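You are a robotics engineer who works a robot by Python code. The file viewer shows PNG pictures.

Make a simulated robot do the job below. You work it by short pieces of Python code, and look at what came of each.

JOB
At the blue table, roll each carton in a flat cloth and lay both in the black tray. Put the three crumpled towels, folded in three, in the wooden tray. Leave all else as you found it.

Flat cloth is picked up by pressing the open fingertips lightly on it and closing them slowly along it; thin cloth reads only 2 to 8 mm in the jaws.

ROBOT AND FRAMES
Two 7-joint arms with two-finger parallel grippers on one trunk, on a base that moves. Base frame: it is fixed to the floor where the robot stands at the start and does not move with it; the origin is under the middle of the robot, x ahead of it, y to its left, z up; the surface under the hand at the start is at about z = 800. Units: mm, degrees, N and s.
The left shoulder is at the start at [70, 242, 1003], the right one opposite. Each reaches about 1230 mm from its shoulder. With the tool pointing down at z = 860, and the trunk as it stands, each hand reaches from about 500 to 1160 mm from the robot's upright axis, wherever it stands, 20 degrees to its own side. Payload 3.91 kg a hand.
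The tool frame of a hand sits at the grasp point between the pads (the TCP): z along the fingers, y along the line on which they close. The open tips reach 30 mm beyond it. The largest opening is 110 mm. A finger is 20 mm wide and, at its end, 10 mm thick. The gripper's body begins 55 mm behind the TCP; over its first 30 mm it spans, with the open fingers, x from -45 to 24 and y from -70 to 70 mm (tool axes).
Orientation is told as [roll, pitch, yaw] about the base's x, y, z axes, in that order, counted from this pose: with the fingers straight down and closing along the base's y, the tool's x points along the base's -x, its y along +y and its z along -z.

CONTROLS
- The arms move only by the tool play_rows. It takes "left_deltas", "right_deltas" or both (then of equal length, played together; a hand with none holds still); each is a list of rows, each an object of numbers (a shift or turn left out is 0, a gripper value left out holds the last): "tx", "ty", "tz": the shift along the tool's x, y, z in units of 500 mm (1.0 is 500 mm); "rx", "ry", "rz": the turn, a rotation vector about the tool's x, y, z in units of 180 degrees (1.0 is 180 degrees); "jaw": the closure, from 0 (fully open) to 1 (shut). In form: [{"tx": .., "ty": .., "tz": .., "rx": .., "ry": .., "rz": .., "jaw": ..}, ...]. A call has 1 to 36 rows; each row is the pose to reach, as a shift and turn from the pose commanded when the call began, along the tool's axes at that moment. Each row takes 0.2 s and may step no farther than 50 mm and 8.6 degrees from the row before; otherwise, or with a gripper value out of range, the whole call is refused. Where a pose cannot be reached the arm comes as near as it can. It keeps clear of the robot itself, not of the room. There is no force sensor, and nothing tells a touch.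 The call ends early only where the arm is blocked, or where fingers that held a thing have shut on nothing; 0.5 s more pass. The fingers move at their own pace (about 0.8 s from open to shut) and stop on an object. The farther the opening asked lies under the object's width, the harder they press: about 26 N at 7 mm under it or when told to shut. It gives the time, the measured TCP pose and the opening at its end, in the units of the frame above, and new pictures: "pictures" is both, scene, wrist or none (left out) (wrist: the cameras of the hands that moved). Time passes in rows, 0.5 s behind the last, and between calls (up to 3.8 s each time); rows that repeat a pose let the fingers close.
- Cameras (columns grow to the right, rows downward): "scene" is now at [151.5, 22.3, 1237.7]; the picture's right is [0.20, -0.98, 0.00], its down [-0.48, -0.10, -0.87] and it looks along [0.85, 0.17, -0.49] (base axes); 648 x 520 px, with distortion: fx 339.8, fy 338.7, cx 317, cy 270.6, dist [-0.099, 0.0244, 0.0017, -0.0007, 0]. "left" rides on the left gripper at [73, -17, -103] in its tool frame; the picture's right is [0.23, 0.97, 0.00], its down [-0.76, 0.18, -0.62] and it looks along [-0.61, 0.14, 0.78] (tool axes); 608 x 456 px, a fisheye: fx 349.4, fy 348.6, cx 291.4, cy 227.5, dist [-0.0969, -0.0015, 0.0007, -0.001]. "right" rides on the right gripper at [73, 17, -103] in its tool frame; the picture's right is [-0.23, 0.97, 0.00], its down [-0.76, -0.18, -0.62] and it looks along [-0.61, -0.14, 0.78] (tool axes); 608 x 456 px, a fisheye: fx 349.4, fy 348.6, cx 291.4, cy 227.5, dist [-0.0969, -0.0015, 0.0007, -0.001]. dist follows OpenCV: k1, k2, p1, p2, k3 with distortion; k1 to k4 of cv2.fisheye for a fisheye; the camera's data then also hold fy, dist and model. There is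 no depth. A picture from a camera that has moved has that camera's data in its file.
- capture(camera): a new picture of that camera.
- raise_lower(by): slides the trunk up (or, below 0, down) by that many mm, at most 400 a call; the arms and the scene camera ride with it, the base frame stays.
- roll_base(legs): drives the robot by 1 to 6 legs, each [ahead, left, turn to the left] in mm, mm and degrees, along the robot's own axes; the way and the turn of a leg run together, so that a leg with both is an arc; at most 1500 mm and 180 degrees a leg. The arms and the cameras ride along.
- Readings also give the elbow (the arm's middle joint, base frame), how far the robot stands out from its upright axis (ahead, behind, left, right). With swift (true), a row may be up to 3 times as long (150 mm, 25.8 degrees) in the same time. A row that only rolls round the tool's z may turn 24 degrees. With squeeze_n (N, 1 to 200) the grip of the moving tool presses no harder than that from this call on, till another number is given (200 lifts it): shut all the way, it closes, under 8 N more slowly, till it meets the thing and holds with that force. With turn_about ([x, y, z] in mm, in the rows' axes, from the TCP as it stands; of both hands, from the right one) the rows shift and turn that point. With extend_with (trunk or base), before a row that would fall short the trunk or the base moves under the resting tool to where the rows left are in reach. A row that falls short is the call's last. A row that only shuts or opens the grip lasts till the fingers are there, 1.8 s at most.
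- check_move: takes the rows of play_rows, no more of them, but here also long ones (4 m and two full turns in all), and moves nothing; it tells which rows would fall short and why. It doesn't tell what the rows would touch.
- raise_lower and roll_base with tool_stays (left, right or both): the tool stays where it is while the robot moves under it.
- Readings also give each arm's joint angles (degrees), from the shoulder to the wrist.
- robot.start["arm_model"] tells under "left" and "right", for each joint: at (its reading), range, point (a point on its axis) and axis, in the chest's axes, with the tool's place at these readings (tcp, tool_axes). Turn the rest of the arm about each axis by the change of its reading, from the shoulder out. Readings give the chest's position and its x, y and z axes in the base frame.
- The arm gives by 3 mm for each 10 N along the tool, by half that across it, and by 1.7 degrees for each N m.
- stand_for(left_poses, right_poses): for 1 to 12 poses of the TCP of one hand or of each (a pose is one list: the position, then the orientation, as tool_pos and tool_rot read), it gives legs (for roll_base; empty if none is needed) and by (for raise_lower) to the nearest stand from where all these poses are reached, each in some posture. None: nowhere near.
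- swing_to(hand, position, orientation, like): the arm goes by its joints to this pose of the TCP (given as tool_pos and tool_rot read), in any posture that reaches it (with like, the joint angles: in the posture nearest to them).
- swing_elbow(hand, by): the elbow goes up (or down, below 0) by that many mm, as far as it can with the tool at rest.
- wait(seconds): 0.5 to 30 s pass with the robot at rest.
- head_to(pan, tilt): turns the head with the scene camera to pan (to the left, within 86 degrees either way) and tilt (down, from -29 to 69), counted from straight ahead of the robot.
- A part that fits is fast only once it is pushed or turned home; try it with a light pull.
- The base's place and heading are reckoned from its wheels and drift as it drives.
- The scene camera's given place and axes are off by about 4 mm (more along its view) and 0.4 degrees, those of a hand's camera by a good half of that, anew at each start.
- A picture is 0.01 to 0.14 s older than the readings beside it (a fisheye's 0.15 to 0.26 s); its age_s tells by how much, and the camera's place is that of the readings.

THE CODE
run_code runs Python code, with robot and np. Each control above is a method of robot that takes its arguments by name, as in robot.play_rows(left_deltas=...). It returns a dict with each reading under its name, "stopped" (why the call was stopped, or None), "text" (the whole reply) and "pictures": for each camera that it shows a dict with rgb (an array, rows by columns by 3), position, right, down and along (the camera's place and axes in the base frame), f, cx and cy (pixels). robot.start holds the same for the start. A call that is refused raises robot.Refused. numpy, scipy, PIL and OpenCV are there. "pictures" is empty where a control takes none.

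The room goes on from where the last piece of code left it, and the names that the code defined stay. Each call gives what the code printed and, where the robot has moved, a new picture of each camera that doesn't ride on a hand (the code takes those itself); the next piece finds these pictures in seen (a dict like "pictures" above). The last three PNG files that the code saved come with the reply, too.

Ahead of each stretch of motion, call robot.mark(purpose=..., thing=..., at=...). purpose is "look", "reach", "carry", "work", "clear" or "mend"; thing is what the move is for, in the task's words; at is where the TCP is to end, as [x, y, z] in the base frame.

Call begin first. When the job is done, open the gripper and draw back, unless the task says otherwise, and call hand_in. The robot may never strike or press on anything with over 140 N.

Request:
begin()

```text
The code runs in /workdir/runs/start0.
clock: 0.0
left_tool_pos: [623.2, 521.5, 1003.0]
left_tool_rot: [0.0, 0.0, -0.1]
left_grip_width: 110.0
left_joint angles: [137.2, 77.1, -120.9, 112.7, 104.4, -100.1, 34.0]
left_elbow: [187.0, 763.0, 1102.0]
right_tool_pos: [892.9, -35.6, 956.6]
right_tool_rot: [0.0, 0.1, -0.1]
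right_grip_width: 110.0
right_joint angles: [97.7, 23.7, -85.4, 78.8, 95.2, -98.5, 55.9]
right_elbow: [575.0, -426.0, 1075.0]
trunk travel left (down, up): [-448.0, 492.0]
robot x, y, heading: [-1.0, -2.4, -0.2]
stands out: [950.0, 270.0, 850.0, 510.0]
chest position: [9.2, 3.3, 1002.7]
chest axes: [[1.0, -0.0002, -0.0092], [0.0001, 1.0, -0.0033], [0.0092, 0.0033, 1.0]]
head pan, tilt: [11.4, 29.0]
at 0 s; pictures: scene
```

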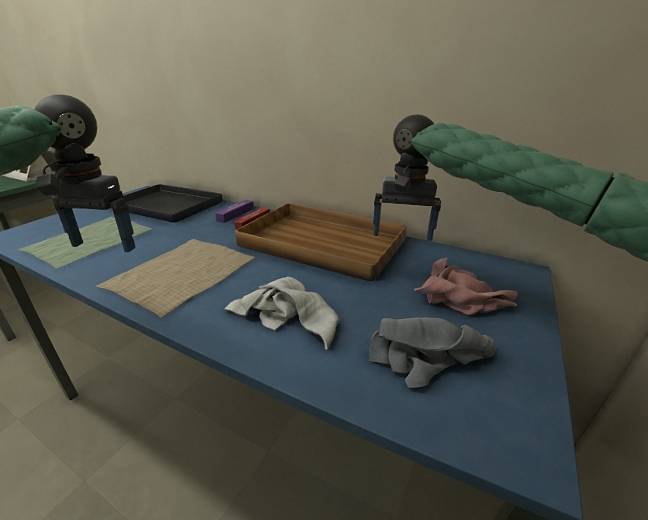

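```python
import numpy as np, cv2, json
from PIL import Image
s=robot.start
for k,v in s.items():
    if k not in('pictures','text'): print(k, v)
p=s['pictures']['scene']
print({k:v for k,v in p.items() if k!='rgb'})
im=Image.fromarray(p['rgb']).resize((648*2,520*2),Image.LANCZOS); im.save('a.png')
print([m for m in dir(robot) if not m.startswith('_')])
```

```text
stopped None
clock 0.0
left_tool_pos [623.2, 521.5, 1003.0]
left_tool_rot [0.0, 0.0, -0.1]
left_grip_width 110.0
left_joint angles [137.2, 77.1, -120.9, 112.7, 104.4, -100.1, 34.0]
left_elbow [187.0, 763.0, 1102.0]
right_tool_pos [892.9, -35.6, 956.6]
right_tool_rot [0.0, 0.1, -0.1]
right_grip_width 110.0
right_joint angles [97.7, 23.7, -85.4, 78.8, 95.2, -98.5, 55.9]
right_elbow [575.0, -426.0, 1075.0]
trunk travel left (down, up) [-448.0, 492.0]
robot x, y, heading [-1.0, -2.4, -0.2]
stands out [950.0, 270.0, 850.0, 510.0]
chest position [9.2, 3.3, 1002.7]
chest axes [[1.0, -0.0002, -0.0092], [0.0001, 1.0, -0.0033], [0.0092, 0.0033, 1.0]]
head pan, tilt [11.4, 29.0]
arm_model {'left': {'at': [137.19, 77.13, -120.94, 112.68, 104.41, -100.06, 34.02], 'range': [[-66.0, 170.0], [-23.0, 147.0], [-147.0, 147.0], [2.0, 144.0], [-164.0, 164.0], [-115.0, 115.0], [-172.0, 172.0]], 'point': [[60.8, 152.6, 1.8], [60.8, 239.2, 2.1], [85.1, 397.3, 29.4], [176.8, 759.0, 103.1], [325.2, 701.3, 142.5], [600.9, 513.7, 205.7], [602.0, 514.0, 150.7]], 'axis': [[0.0, -1.0, -0.0033], [-0.7398, -0.0022, 0.6728], [-0.1499, -0.9743, -0.168], [0.2973, 0.1177, -0.9475], [-0.8123, 0.5527, -0.1862], [-0.56, -0.8284, -0.016], [-0.0187, -0.0067, 0.9998]], 'slides': [False, False, False, False, False, False, False], 'tcp': [604.5, 514.9, 15.7], 'tool_axes': [[-0.9998, 0.0009, -0.0187], [0.0008, 1.0, 0.0067], [0.0187, 0.0067, -0.9998]]}, 'right':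 {'at': [97.69, 23.69, -85.39, 78.77, 95.22, -98.5, 55.87], 'range': [[-66.0, 170.0], [-23.0, 147.0], [-147.0, 147.0], [2.0, 144.0], [-164.0, 164.0], [-115.0, 115.0], [-172.0, 172.0]], 'point': [[60.8, -159.2, 0.8], [60.8, -245.8, 0.5], [207.8, -311.1, 21.5], [565.2, -429.4, 75.8], [683.9, -320.2, 105.4], [872.0, -43.1, 160.5], [872.9, -42.7, 105.6]], 'axis': [[0.0, -1.0, -0.0033], [0.1429, 0.0033, -0.9897], [0.9063, -0.4022, 0.1296], [-0.1745, -0.0769, 0.9817], [0.5539, 0.8166, 0.1624], [0.8266, -0.5628, 0.0102], [0.0167, 0.0065, -0.9998]], 'slides': [False, False, False, False, False, False, False], 'tcp': [875.1, -41.8, -29.4], 'tool_axes': [[-0.9999, 0.0021, -0.0167], [0.002, 1.0, 0.0065], [0.0167, 0.0065, -0.9998]]}}
{'position': array([ 151.5,   22.3, 1237.7]), 'right': array([ 0.1978, -0.9802,  0.0014]), 'down': array([-0.4837, -0.0989, -0.8696]), 'along': array([ 0.8526,  0.1713, -0.4937]), 'f': 339.8, 'cx': 317.0, 'cy': 270.6, 'fy': 338.7, 'dist': array([-0.099 ,  0.0244,  0.0017, -0.0007,  0.    ]), 'model': 'radial', 'age_s': 0.041}
['Refused', 'start']
at 0 s; pictures: a.png
```

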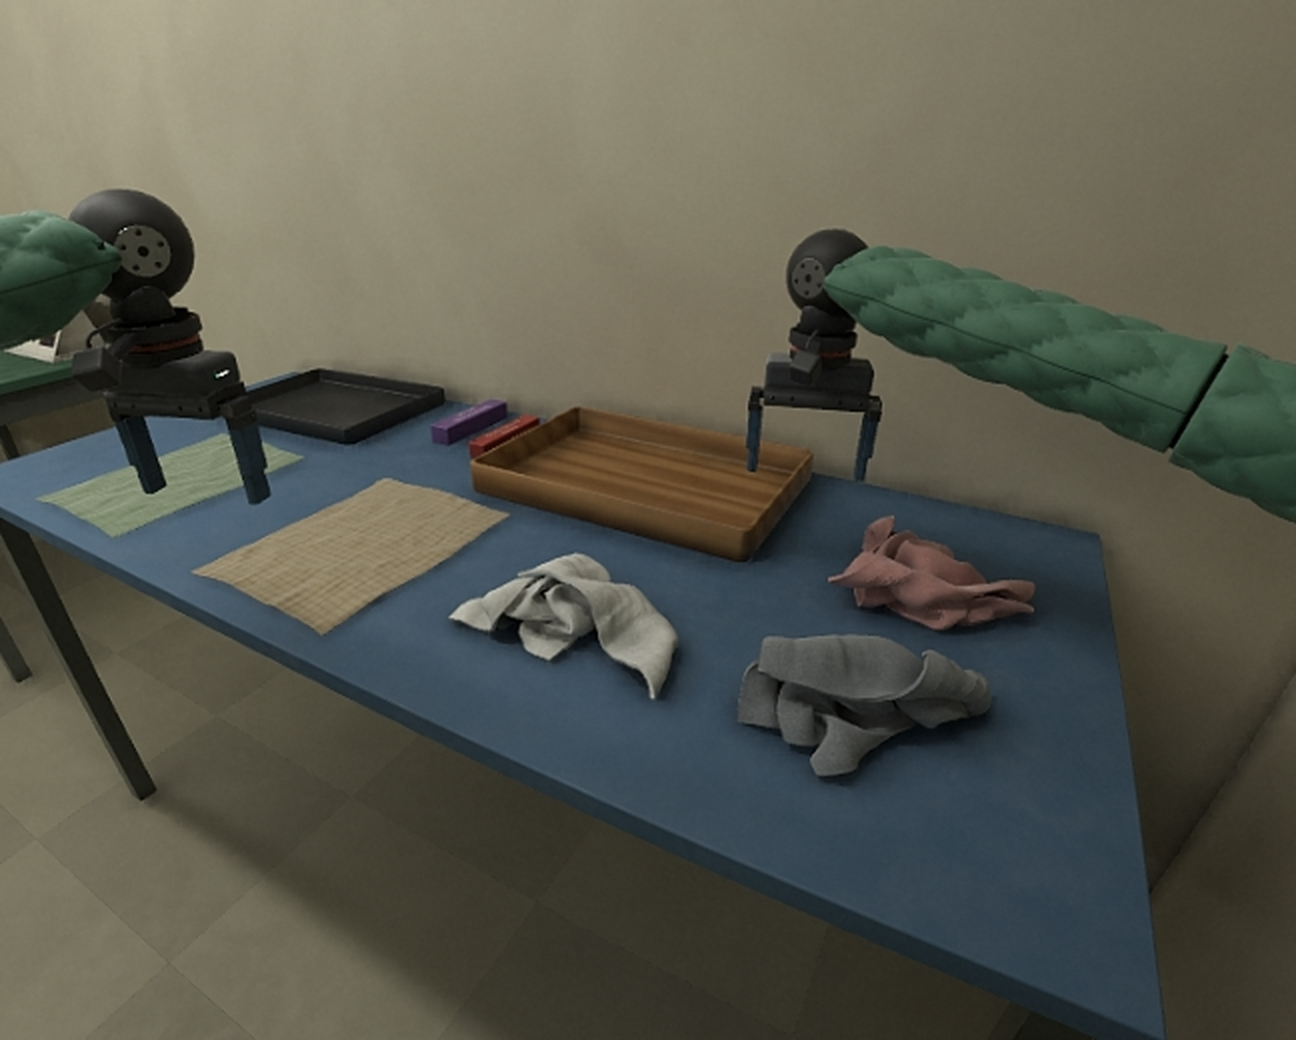

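```python
from scipy.spatial.transform import Rotation as R
def ray(p,u,v):
    K=np.array([[p['f'],0,p['cx']],[0,p.get('fy',p['f']),p['cy']],[0,0,1.]])
    pts=np.array([[[u,v]]],float)
    if p.get('model')=='radial': n=cv2.undistortPointsIter(pts,K,np.array(p['dist']),None,None,(3,50,1e-9))[0,0]
    else: n=cv2.fisheye.undistortPoints(pts,K,np.array(p['dist'][:4]))[0,0]
    d=n[0]*p['right']+n[1]*p['down']+p['along']
    return d/np.linalg.norm(d)
def bp(p,u,v,z=800):
    d=ray(p,u,v); o=p['position']
    return o+d*(z-o[2])/d[2]
def proj(p,X):
    X=np.atleast_2d(np.array(X,float))-p['position']
    c=np.stack([X@p['right'],X@p['down'],X@p['along']],1)
    x=c[:,0]/c[:,2]; y=c[:,1]/c[:,2]
    d=p['dist']
    if p.get('model')=='radial':
        r2=x*x+y*y; k=1+d[0]*r2+d[1]*r2**2+d[4]*r2**3
        xd=x*k+2*d[2]*x*y+d[3]*(r2+2*x*x); yd=y*k+d[2]*(r2+2*y*y)+2*d[3]*x*y
    else:
        rr=np.hypot(c[:,0],c[:,1])+1e-9; th=np.arctan2(rr,c[:,2]); td=th*(1+d[0]*th**2+d[1]*th**4+d[2]*th**6+d[3]*th**8)
        xd=c[:,0]/rr*td; yd=c[:,1]/rr*td
    return np.stack([p['f']*xd+p['cx'],p.get('fy',p['f'])*yd+p['cy']],1)
def tri(obs):
    A=np.zeros((3,3));b=np.zeros(3)
    for p,u,v in obs:
        d=ray(p,u,v);M=np.eye(3)-np.outer(d,d);A+=M;b+=M@p['position']
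    X=np.linalg.solve(A,b)
    return X,[round(float(np.linalg.norm(np.cross(X-p['position'],ray(p,u,v)))),1) for p,u,v in obs]
def save(p,name,s=2,crop=None,gain=1.0):
    im=p['rgb']
    if gain!=1: im=np.clip(im.astype(float)*gain,0,255).astype(np.uint8)
    im=Image.fromarray(im)
    if crop: im=im.crop(crop)
    im.resize((int(im.width*s),int(im.height*s)),Image.LANCZOS).save(name)
def cap(c): return robot.capture(camera=c)['pictures'][c]
S0=robot.start['pictures']['scene']
pl=cap('left');pr=cap('right')
save(pl,'l.png');save(pr,'r.png')
print({k:v for k,v in pl.items() if k!='rgb'})
for n,(u,v) in dict(tFR=(1100,535),tNR=(1163,1035),tN=(0,503),tNm=(600,785),tan1=(192,572),tan2=(323,633),tan3=(511,515),tan4=(386,478),g1=(37,498),g2=(112,536),g3=(305,457),g4=(223,433),w1=(473,490),w2=(745,560),w3=(812,475),b1=(350,442),b2=(443,404),pur1=(445,446),pur2=(507,416),white=(570,610),grey=(860,710),pink=(930,590)).items():
    print(n,bp(S0,u/2,v/2).round())
```

```text
{'position': array([ 549.7,  505.2, 1106.2]), 'right': array([-0.226 ,  0.9741, -0.0012]), 'down': array([0.7612, 0.1774, 0.6238]), 'along': array([ 0.6079,  0.14  , -0.7815]), 'f': 349.4, 'cx': 291.4, 'cy': 227.5, 'fy': 348.6, 'dist': array([-0.0969, -0.0015,  0.0007, -0.001 ]), 'model': 'fisheye', 'age_s': 0.208}
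tFR [1057. -460.  800.]
tNR [ 386. -253.  800.]
tN [ 831. 1179.  800.]
tNm [512. 122. 800.]
tan1 [721. 701. 800.]
tan2 [646. 461. 800.]
tan3 [946. 358. 800.]
tan4 [1029.  600.  800.]
g1 [ 857. 1133.  800.]
g2 [778. 892. 800.]
g3 [1084.  787.  800.]
g4 [1164. 1028.  800.]
w1 [1013.  444.  800.]
w2 [888.  29. 800.]
w3 [1175.  -61.  800.]
b1 [1162.  748.  800.]
b2 [1394.  675.  800.]
pur1 [1174.  566.  800.]
pur2 [1345.  516.  800.]
white [741. 213. 800.]
grey [641. -91. 800.]
pink [ 863. -191.  800.]
at 0 s; pictures: l.png, r.png
```

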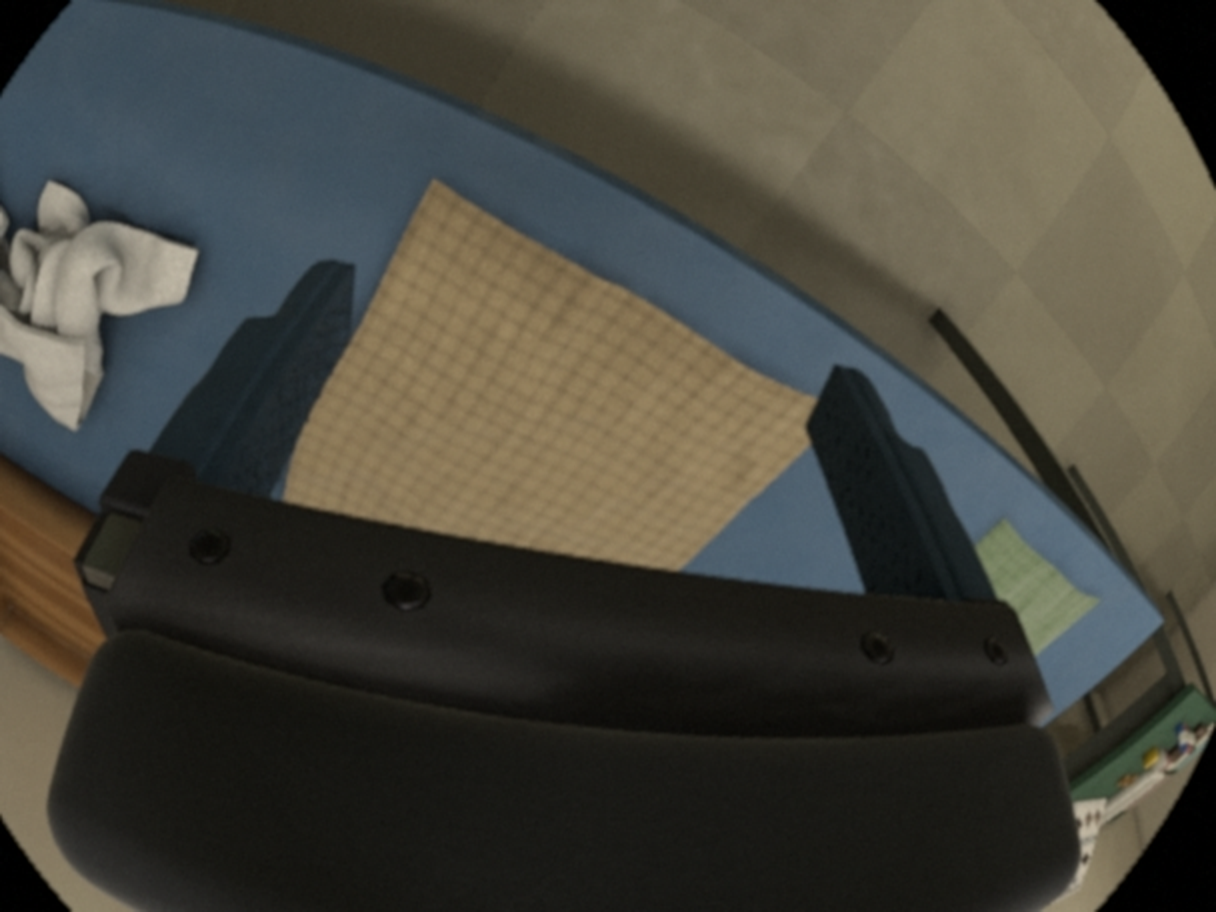

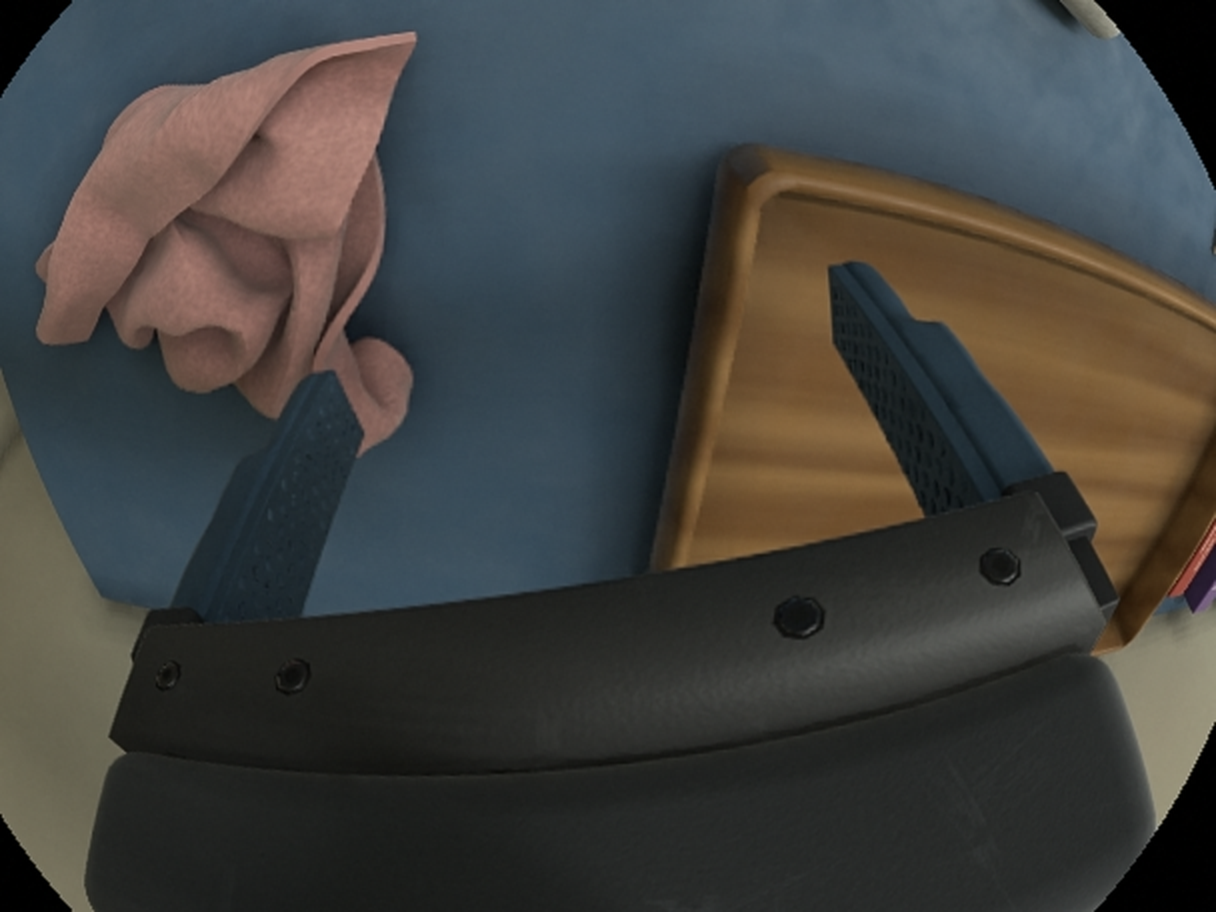

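```python
print(tri([(S0,323/2,633/2),(pl,434/2,179/2)]))
print(tri([(S0,1100/2,535/2),(pr,100/2,594/2)]))
print(tri([(S0,112/2,536/2),(pl,1006/2,519/2)]))
print(tri([(S0,37/2,498/2),(pl,1099/2,601/2)]))
print(tri([(S0,828/2,579/2),(pr,415/2,33/2)]))
def ortho(p,x0,x1,y0,y1,z=800,res=1.0,grid=50,name=None,gain=1.0,marks=None,fr=None):
    # picture: up=+x, left=+y   (fr: optional frame (origin xy, angle))
    xs=np.arange(x1,x0,-res); ys=np.arange(y1,y0,-res)
    Xg,Yg=np.meshgrid(xs,ys,indexing='ij')
    P=np.stack([Xg.ravel(),Yg.ravel(),np.full(Xg.size,z)],1)
    if fr is not None: P=fr(P)
    uv=proj(p,P).astype(np.float32)
    behind=((P-p['position'])@p['along'])<(0.35*np.linalg.norm(P-p['position'],axis=1))
    uv[behind]=-10
    im=cv2.remap(p['rgb'],uv[:,0].reshape(Xg.shape),uv[:,1].reshape(Xg.shape),cv2.INTER_CUBIC)
    im=np.clip(im.astype(float)*gain,0,255).astype(np.uint8)
    if grid:
        ov=im.copy()
        for x in np.arange(np.ceil(x0/grid)*grid,x1,grid):
            r=int(round((x1-x)/res)); cv2.line(ov,(0,r),(im.shape[1],r),(255,255,255),1)
        for y in np.arange(np.ceil(y0/grid)*grid,y1,grid):
            c=int(round((y1-y)/res)); cv2.line(ov,(c,0),(c,im.shape[0]),(255,255,255),1)
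        im=cv2.addWeighted(ov,0.22,im,0.78,0)
        for x in np.arange(np.ceil(x0/grid)*grid,x1,grid):
            r=int(round((x1-x)/res)); cv2.putText(im,str(int(x)),(2,r-2),0,0.42,(255,255,0),1)
        for y in np.arange(np.ceil(y0/grid)*grid,y1,grid):
            c=int(round((y1-y)/res)); cv2.putText(im,str(int(y)),(c+2,12),0,0.42,(255,255,0),1)
    for m in (marks or []):
        cv2.circle(im,(int((y1-m[1])/res),int((x1-m[0])/res)),4,(255,0,0),1)
    if name: Image.fromarray(im).save(name)
    return im
ortho(S0,300,1550,-550,1300,res=1.4,grid=100,name='a.png',gain=1.4);
```

```text
(array([643.86387715, 458.17068566, 802.52283829]), [1.0, 1.0])
(array([1064.82238069, -465.01743533,  800.12856736]), [4.1, 4.1])
(array([769.39344892, 875.06356367, 806.69912196]), [3.1, 3.1])
(array([ 854.68939185, 1123.68208475,  800.5765158 ]), [3.4, 3.4])
(array([812.28855296, -68.82637998, 832.70441965]), [4.0, 4.0])
at 0 s; pictures: a.png
```

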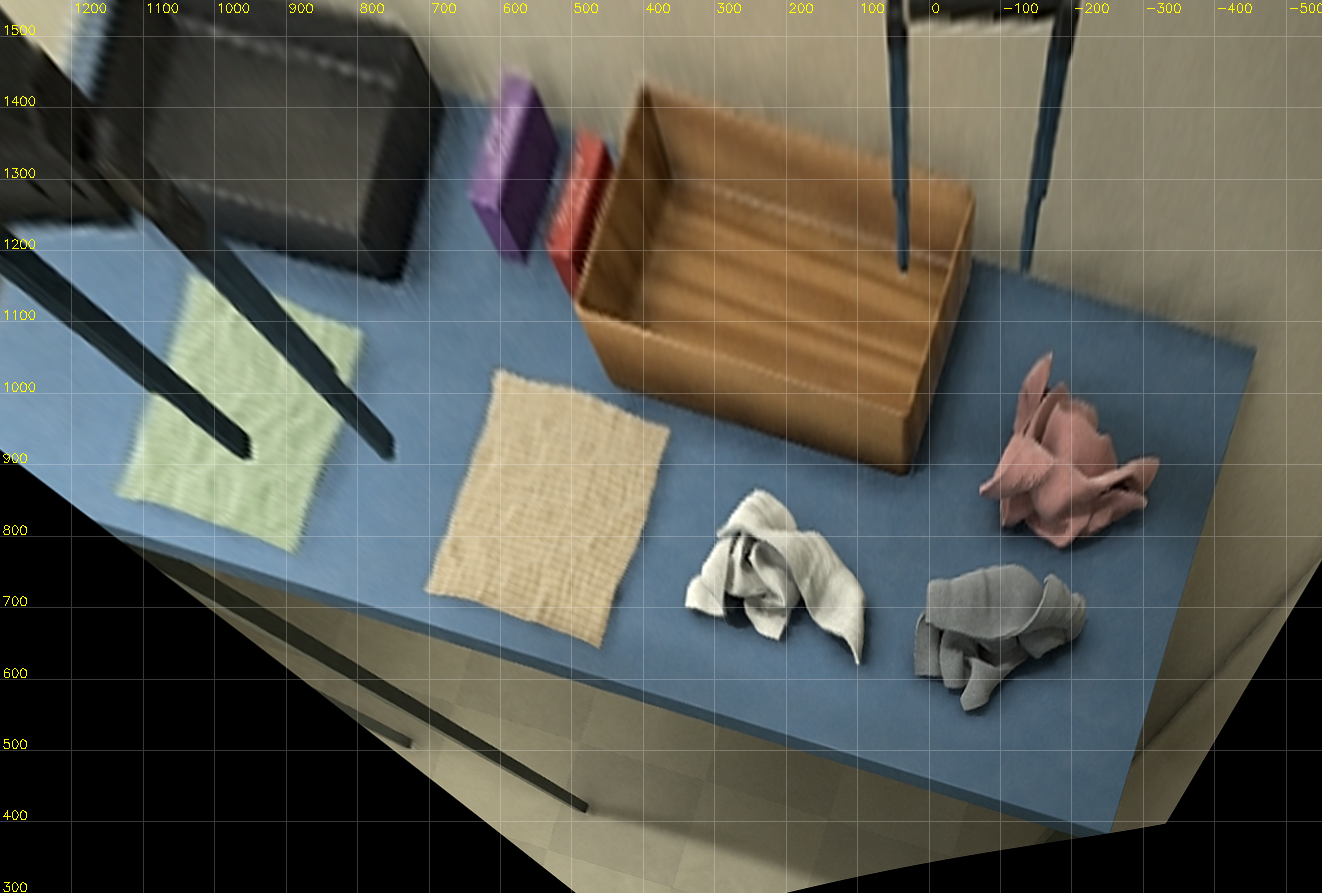

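```python
import time
robot.mark(purpose="look",thing="flat cloths, cartons and the floor along the table",at=[623,521,1003])
r=robot.head_to(pan=58,tilt=36)
S1=r['pictures']['scene']; save(S1,'a.png',gain=1.3)
print(r['text'])
```

```text
clock: 1.5
left_tool_pos: [623.6, 521.4, 1003.1]
left_tool_rot: [0.0, 0.0, -0.1]
left_grip_width: 110.0
left_joint angles: [137.2, 77.1, -120.9, 112.6, 104.5, -100.0, 34.0]
left_elbow: [187.0, 762.0, 1102.0]
right_tool_pos: [892.5, -35.4, 956.4]
right_tool_rot: [-0.1, 0.2, -0.1]
right_grip_width: 110.0
right_joint angles: [97.7, 23.7, -85.4, 78.8, 95.2, -98.6, 55.9]
right_elbow: [575.0, -426.0, 1075.0]
trunk travel left (down, up): [-448.0, 492.0]
robot x, y, heading: [-1.0, -2.4, -0.2]
stands out: [950.0, 270.0, 850.0, 510.0]
chest position: [9.2, 3.3, 1002.7]
chest axes: [[1.0, -0.0002, -0.0092], [0.0001, 1.0, -0.0033], [0.0092, 0.0033, 1.0]]
head pan, tilt: [57.9, 35.9]
at 2 s; pictures: scene, a.png
```

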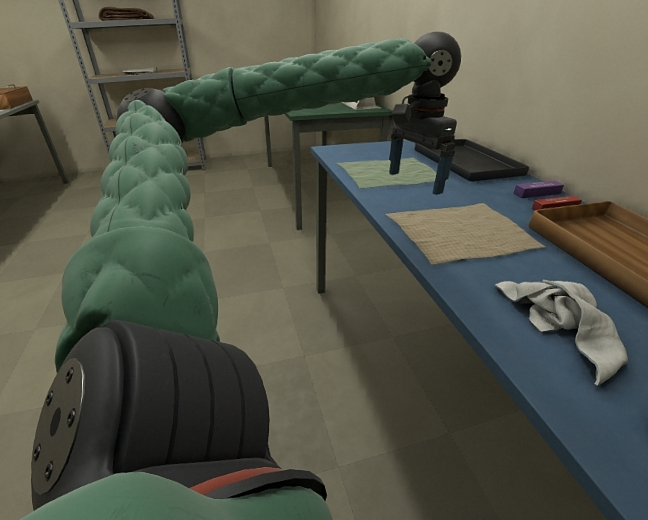

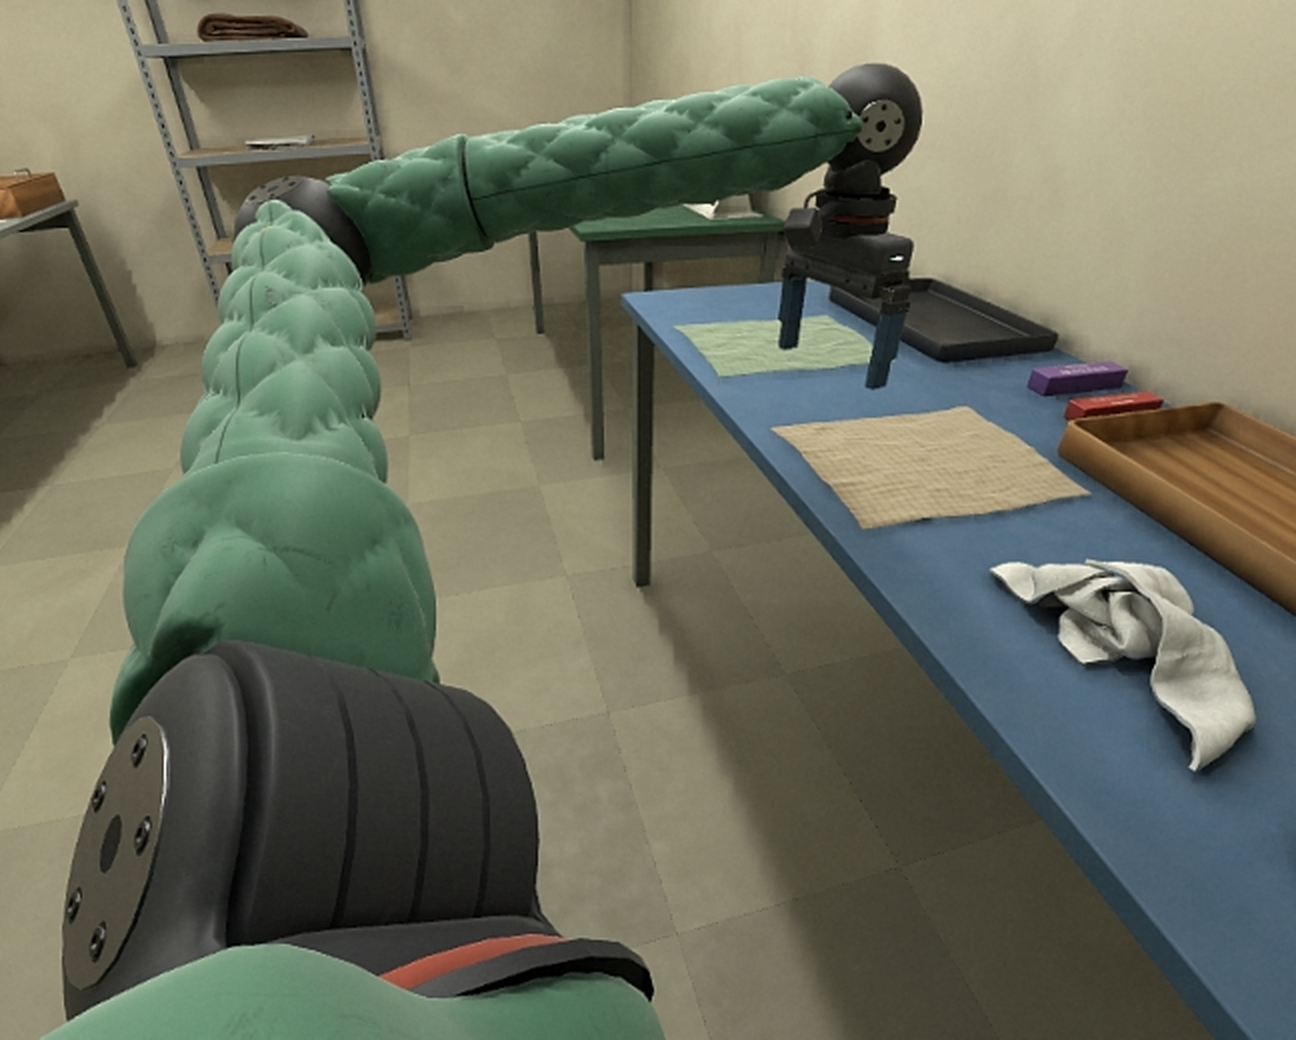

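```python
a=bp(S1,621/2,296/2); b=bp(S1,1270/2,1000/2); print(a,b)
e1=bp(S0,1163/2,1020/2); e2=bp(S0,0/2,503/2); print(e1,e2)
TA=np.radians(-17.3); TO=np.array([0.,0.])
def T2B(P):
    P=np.array(P,float); c,s=np.cos(TA),np.sin(TA); Q=P.copy()
    Q[...,0]=TO[0]+c*P[...,0]-s*P[...,1]; Q[...,1]=TO[1]+s*P[...,0]+c*P[...,1]; return Q
def B2T(P):
    P=np.array(P,float); c,s=np.cos(TA),np.sin(TA); Q=P.copy()
    x=P[...,0]-TO[0]; y=P[...,1]-TO[1]
    Q[...,0]=c*x+s*y; Q[...,1]=-s*x+c*y; return Q
def ot(p,u0,u1,v0,v1,**k): return ortho(p,u0,u1,v0,v1,fr=T2B,**k)
def bt(p,u,v,z=800): return B2T(bp(p,u,v,z))
ot(S1,350,1250,-200,1750,res=1.5,grid=100,name='a.png',gain=1.3)
ot(S0,350,1250,-200,1750,res=1.5,grid=100,name='b.png',gain=1.3);
```

```text
[ 866.10035703 1341.39647471  800.        ] [487.23635795  -6.29861531 800.        ]
[ 395.34900949 -256.6787461   800.        ] [ 830.92284815 1179.4532189   800.        ]
at 2 s; pictures: a.png, b.png
```

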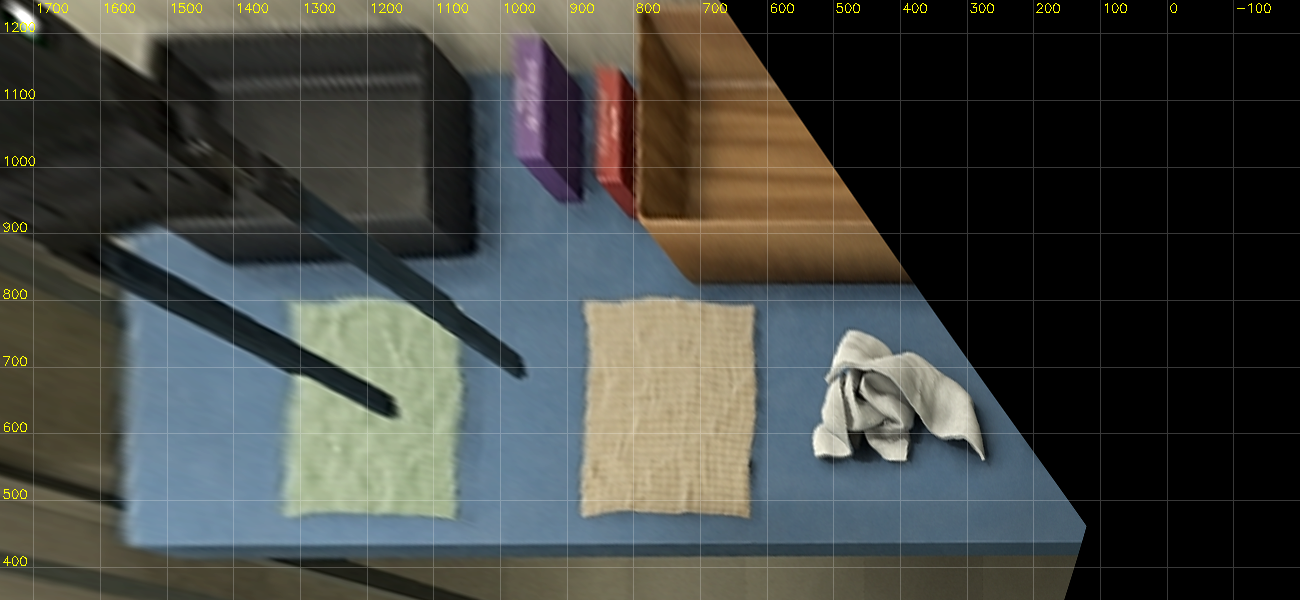

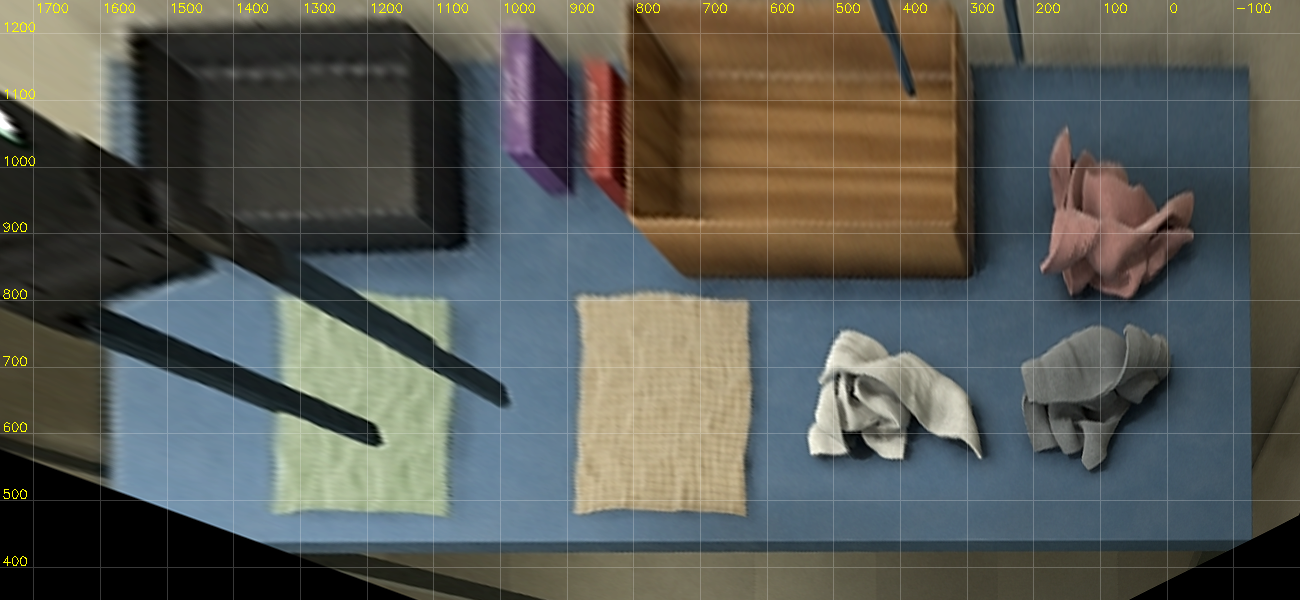

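```python
ST=dict(r)
def upd(r):
    global ST
    for k,v in r.items():
        if k not in('pictures',): ST[k]=v
    return r
def drive_to(u,v,head=None,**k):
    x,y,h=ST['robot x, y, heading']
    head=np.degrees(TA) if head is None else head
    d=T2B([u,v])-np.array([x,y]); th=np.radians(head-h)
    ang=-(np.radians(h)+th/2); sc=1 if abs(th)<1e-6 else (th/2)/np.sin(th/2)
    leg=[float(sc*(np.cos(ang)*d[0]-np.sin(ang)*d[1])),float(sc*(np.sin(ang)*d[0]+np.cos(ang)*d[1])),float(head-h)]
    print('leg',np.round(leg,1))
    return upd(robot.roll_base(legs=[leg],**k))
t0=time.time()
robot.mark(purpose="reach",thing="cartons and flat cloths (stand in front of them)",at=[1130,630,1156])
r=upd(robot.raise_lower(by=200))
r=drive_to(0,975)
r=upd(robot.head_to(pan=0,tilt=45))
print(r['text'], time.time()-t0)
S2=r['pictures']['scene']; save(S2,'a.png',gain=1.3)
ot(S2,400,1200,500,1600,res=1,grid=50,name='b.png',gain=1.3);
```

```text
leg [146.1 970.3 -17.1]
clock: 12.9
left_tool_pos: [1028.8, 1246.7, 1202.8]
left_tool_rot: [0.0, 0.0, -16.7]
left_grip_width: 110.0
left_joint angles: [137.5, 77.2, -121.1, 112.9, 104.5, -100.1, 34.1]
left_elbow: [679.0, 1603.0, 1301.0]
right_tool_pos: [1127.2, 635.6, 1156.4]
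right_tool_rot: [-0.1, 0.1, -16.8]
right_grip_width: 110.0
right_joint angles: [97.8, 23.8, -85.5, 79.0, 95.3, -98.6, 56.0]
right_elbow: [710.0, 352.0, 1275.0]
trunk travel left (down, up): [-648.0, 292.0]
robot x, y, heading: [284.5, 926.7, -16.7]
stands out: [950.0, 270.0, 860.0, 510.0]
chest position: [293.7, 926.6, 1202.1]
chest axes: [[0.9578, -0.2873, -0.0093], [0.2873, 0.9578, -0.0033], [0.0098, 0.0005, 1.0]]
head pan, tilt: [0.0, 44.9] 10.324442863464355
at 13 s; pictures: scene, a.png, b.png
```

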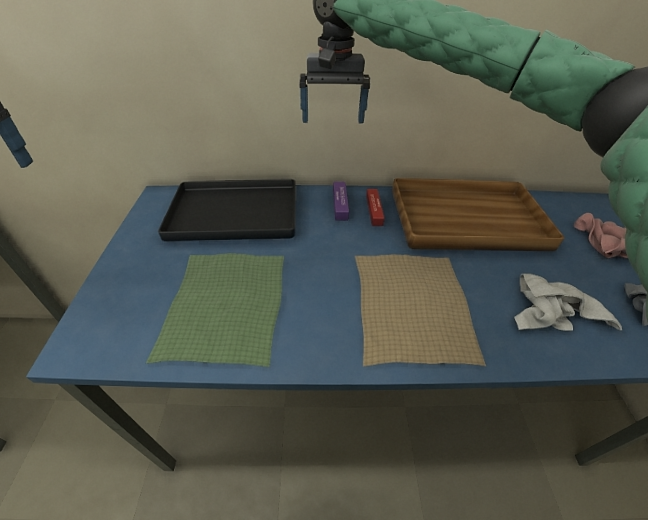

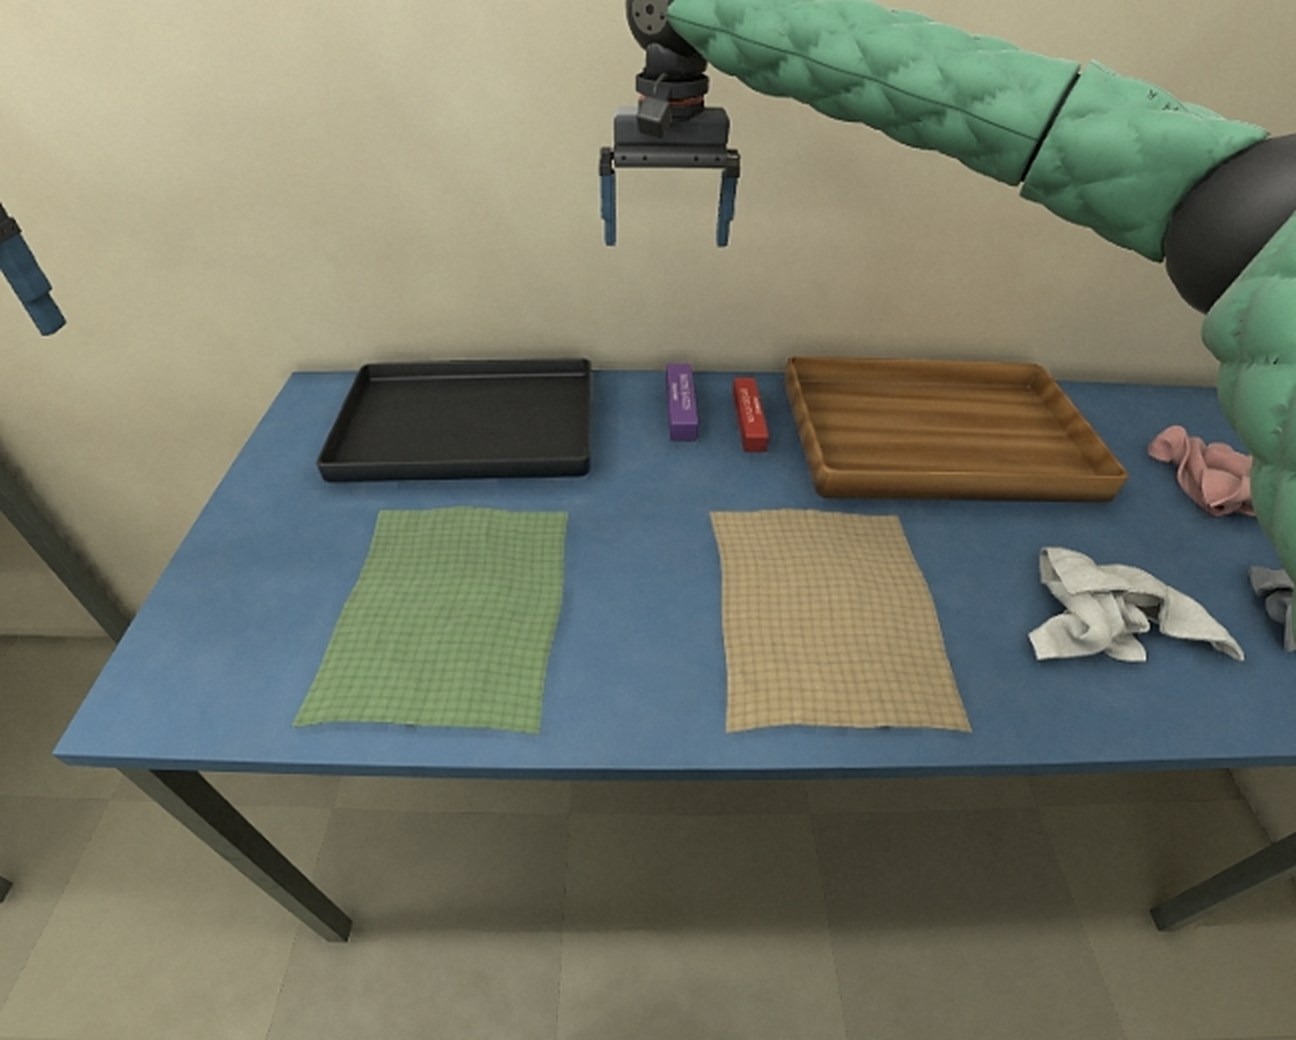

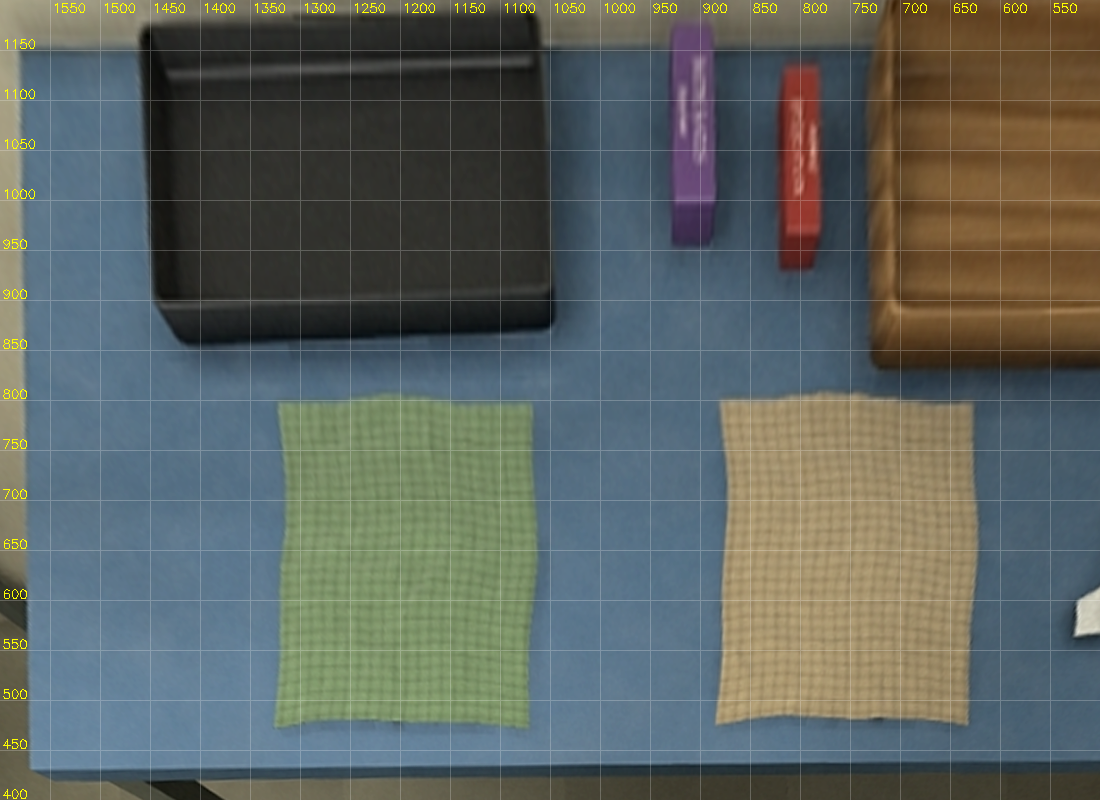

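```python
def avgcap(c,n=4):
    ps=[cap(c) for _ in range(n)]
    p=dict(ps[-1]); p['rgb']=np.mean([q['rgb'].astype(float) for q in ps],0).round().astype(np.uint8); return p
S2=avgcap('scene'); print(B2T(S2['position']))
save(S2,'a.png',s=12,crop=(320,170,400,240),gain=1.5)
pr=avgcap('right'); save(pr,'r.png',gain=1.3)
print(B2T(ST['right_tool_pos']),B2T(ST['left_tool_pos']))
```

```text
[ 138.98417363  974.20254541 1412.9       ]
[ 887.19490324  942.04692222 1156.4       ] [ 611.52065502 1496.23955919 1202.8       ]
at 13 s; pictures: a.png, r.png
```

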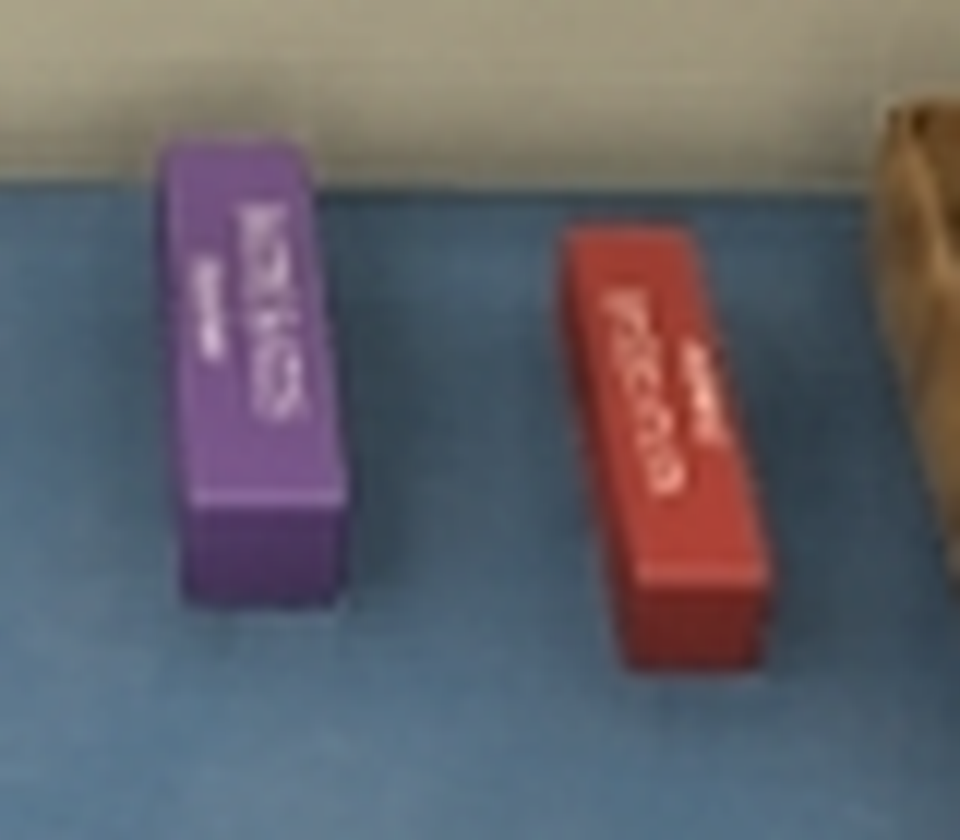

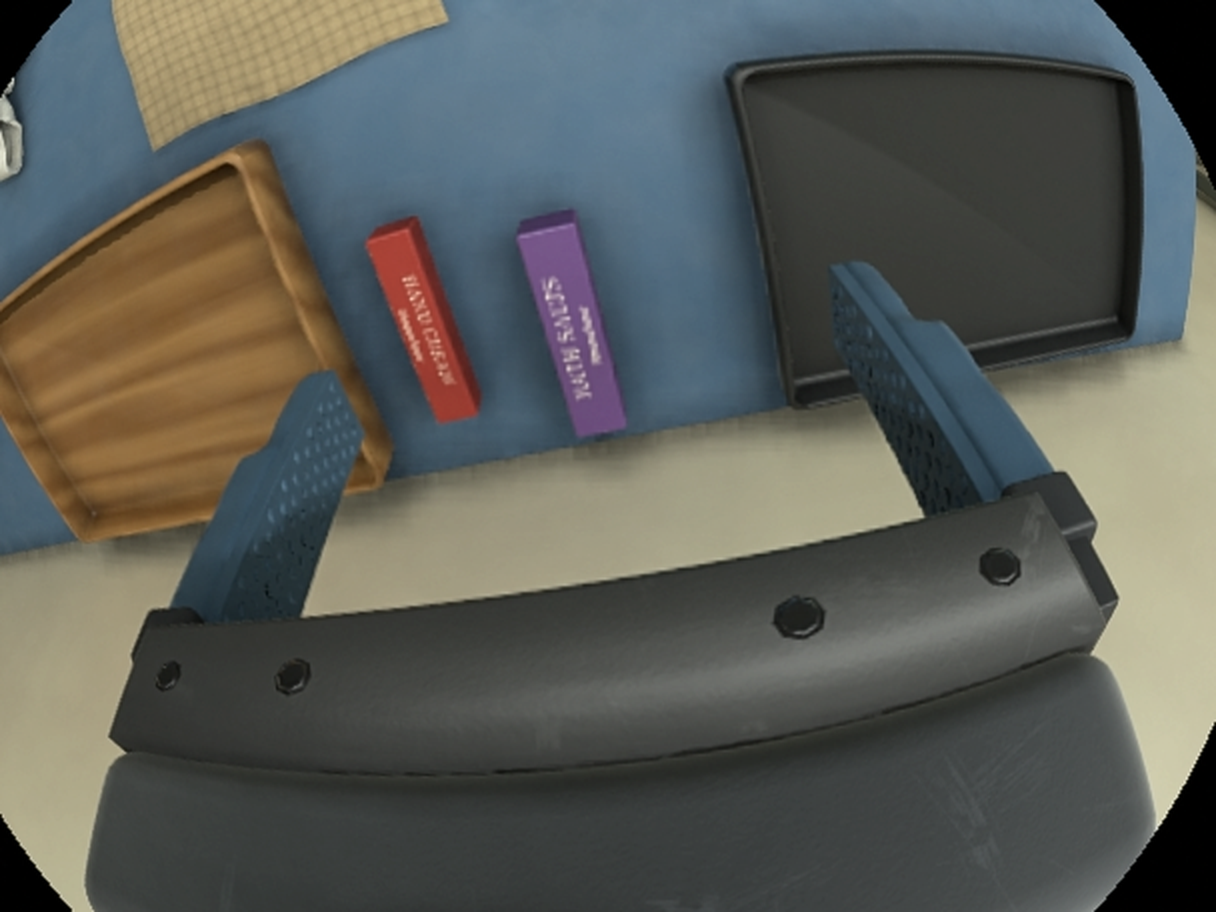

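```python
def px(U,V,s=2,o=(0,0)): return ((U+.5)/s-.5+o[0],(V+.5)/s-.5+o[1])
def trT(*obs):
    X,e=tri([(p,)+tuple(q) for p,q in obs]); return B2T(X).round(1),e
o=(320,170)
for n,a,b in [('red nearTL',(635,578),(411,224)),('red nearTR',(768,578),(366,241)),('red farTL',(565,230),(477,416)),('red farTR',(690,230),(440,423)),
  ('red nearBL',(624,670),(416,215)),
  ('pur nearTL',(190,498),(575,223)),('pur nearTR',(345,498),(517,235)),('pur farTL',(165,143),(626,428)),('pur farTR',(302,143),(577,437)),('pur nearBL',(184,604),(575,209))]:
    print(n,trT((S2,px(*a,12,o)),(pr,px(*b))), bt(pr,*px(*b),828).round(),bt(S2,*px(*a,12,o),828).round())
print('tan far', trT((S2,px(711,513)),(pr,px(448,22))), trT((S2,px(898,516)),(pr,px(154,151))))
print('table far left', trT((S2,px(292,372)),(pr,px(1181,339))))
print('black rim near right', trT((S2,px(590,458)),(pr,px(732,70))),'near left',trT((S2,px(318,463)),(pr,px(1133,78))))
print('wood rim near left', trT((S2,px(815,470)),(pr,px(236,152))))
```

```text
red nearTL (array([929.3, 818.5, 830.5]), [3.8, 3.8]) [931. 814. 828.] [931. 822. 828.]
red nearTR (array([931.3, 785.3, 830.5]), [4.9, 4.9]) [933. 779. 828.] [932. 790. 828.]
red farTL (array([1089.5,  817.9,  828.6]), [5.8, 5.8]) [1092.  812.  828.] [1087.  824.  828.]
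red farTR (array([1089.3,  786. ,  829.1]), [4.2, 4.2]) [1091.  781.  828.] [1088.  790.  828.]
red nearBL (array([931.4, 816.1, 801.6]), [5.3, 5.3]) [925. 819. 828.] [895. 828. 828.]
pur nearTL (array([956.5, 923.6, 831.8]), [4.3, 4.3]) [958. 919. 828.] [961. 928. 828.]
pur nearTR (array([955.1, 885.9, 833.9]), [4.5, 4.5]) [957. 880. 828.] [962. 890. 828.]
pur farTL (array([1125.7,  925. ,  830.3]), [4.9, 4.9]) [1128.  920.  828.] [1129.  930.  828.]
pur farTR (array([1123.7,  887.5,  832.6]), [5.2, 5.2]) [1128.  881.  828.] [1130.  892.  828.]
pur nearBL (array([957.1, 923.4, 799.1]), [4.6, 4.6]) [948. 921. 828.] [918. 930. 828.]
tan far (array([799.3, 874.1, 798.5]), [4.0, 4.0]) (array([797.6, 622.6, 801.4]), [4.4, 4.4])
table far left (array([1161.1, 1585.9,  790.4]), [3.7, 3.7])
black rim near right (array([ 870.3, 1039.3,  831.8]), [2.1, 2.1]) near left (array([ 853.2, 1414.6,  834. ]), [2.3, 2.3])
wood rim near left (array([830.6, 734.3, 854.7]), [10.3, 10.3])
at 13 s; pictures: none, as the robot has not moved
```

```python
R0=np.diag([-1.,1,-1])
def rpy2R(r): return R.from_euler('xyz',r,degrees=True).as_matrix()@R0
def R2rpy(M): return R.from_matrix(M@R0).as_euler('xyz',degrees=True)
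def Rz(a): return R.from_euler('z',a,degrees=True).as_matrix()
def Ry(a): return R.from_euler('y',a,degrees=True).as_matrix()
def Rx(a): return R.from_euler('x',a,degrees=True).as_matrix()
def meas(h): return np.array(ST[h+'_tool_pos'],float), rpy2R(ST[h+'_tool_rot'])
def tippts(h,st=None):
    st=st or ST
    p=np.array(st[h+'_tool_pos']);M=rpy2R(st[h+'_tool_rot']);w=st[h+'_grip_width']/2
    return np.array([p+M@np.array([x,s*(w+t),30]) for s in(-1,1) for t in (0,10) for x in(-10,10)])
def overlay(p,pts,name,s=3,crop=None,gain=1.3,lines=None):
    im=np.clip(p['rgb'].astype(float)*gain,0,255).astype(np.uint8); im=Image.fromarray(im); o=(0,0)
    if crop: im=im.crop(crop); o=crop[:2]
    im=np.array(im.resize((int(im.width*s),int(im.height*s)),Image.LANCZOS))
    f=lambda q:(int(round((q[0]-o[0]+.5)*s-.5)),int(round((q[1]-o[1]+.5)*s-.5)))
    if len(pts):
        for q in proj(p,pts): cv2.circle(im,f(q),3,(255,0,0),1)
    for a,b in (lines or []):
        q=proj(p,np.linspace(a,b,8))
        for i in range(7): cv2.line(im,f(q[i]),f(q[i+1]),(255,255,0),1)
    Image.fromarray(im).save(name)
overlay(S2,tippts('right'),'a.png',s=10,crop=(285,60,385,140),gain=1.6)
overlay(pr,tippts('right'),'r.png',s=3.5,crop=(120,100,480,260),gain=1.8)
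pl=avgcap('left')
overlay(pl,tippts('left'),'l.png',s=3.5,crop=(120,100,480,260),gain=1.8)
print(robot.check_move(right_deltas=[{'tz':0.1}]))
```

```text
{'stopped': None, 'text': 'every row is in reach', 'every row is in reach': '', 'pictures': {}}
at 13 s; pictures: scene, a.png, r.png, l.png
```

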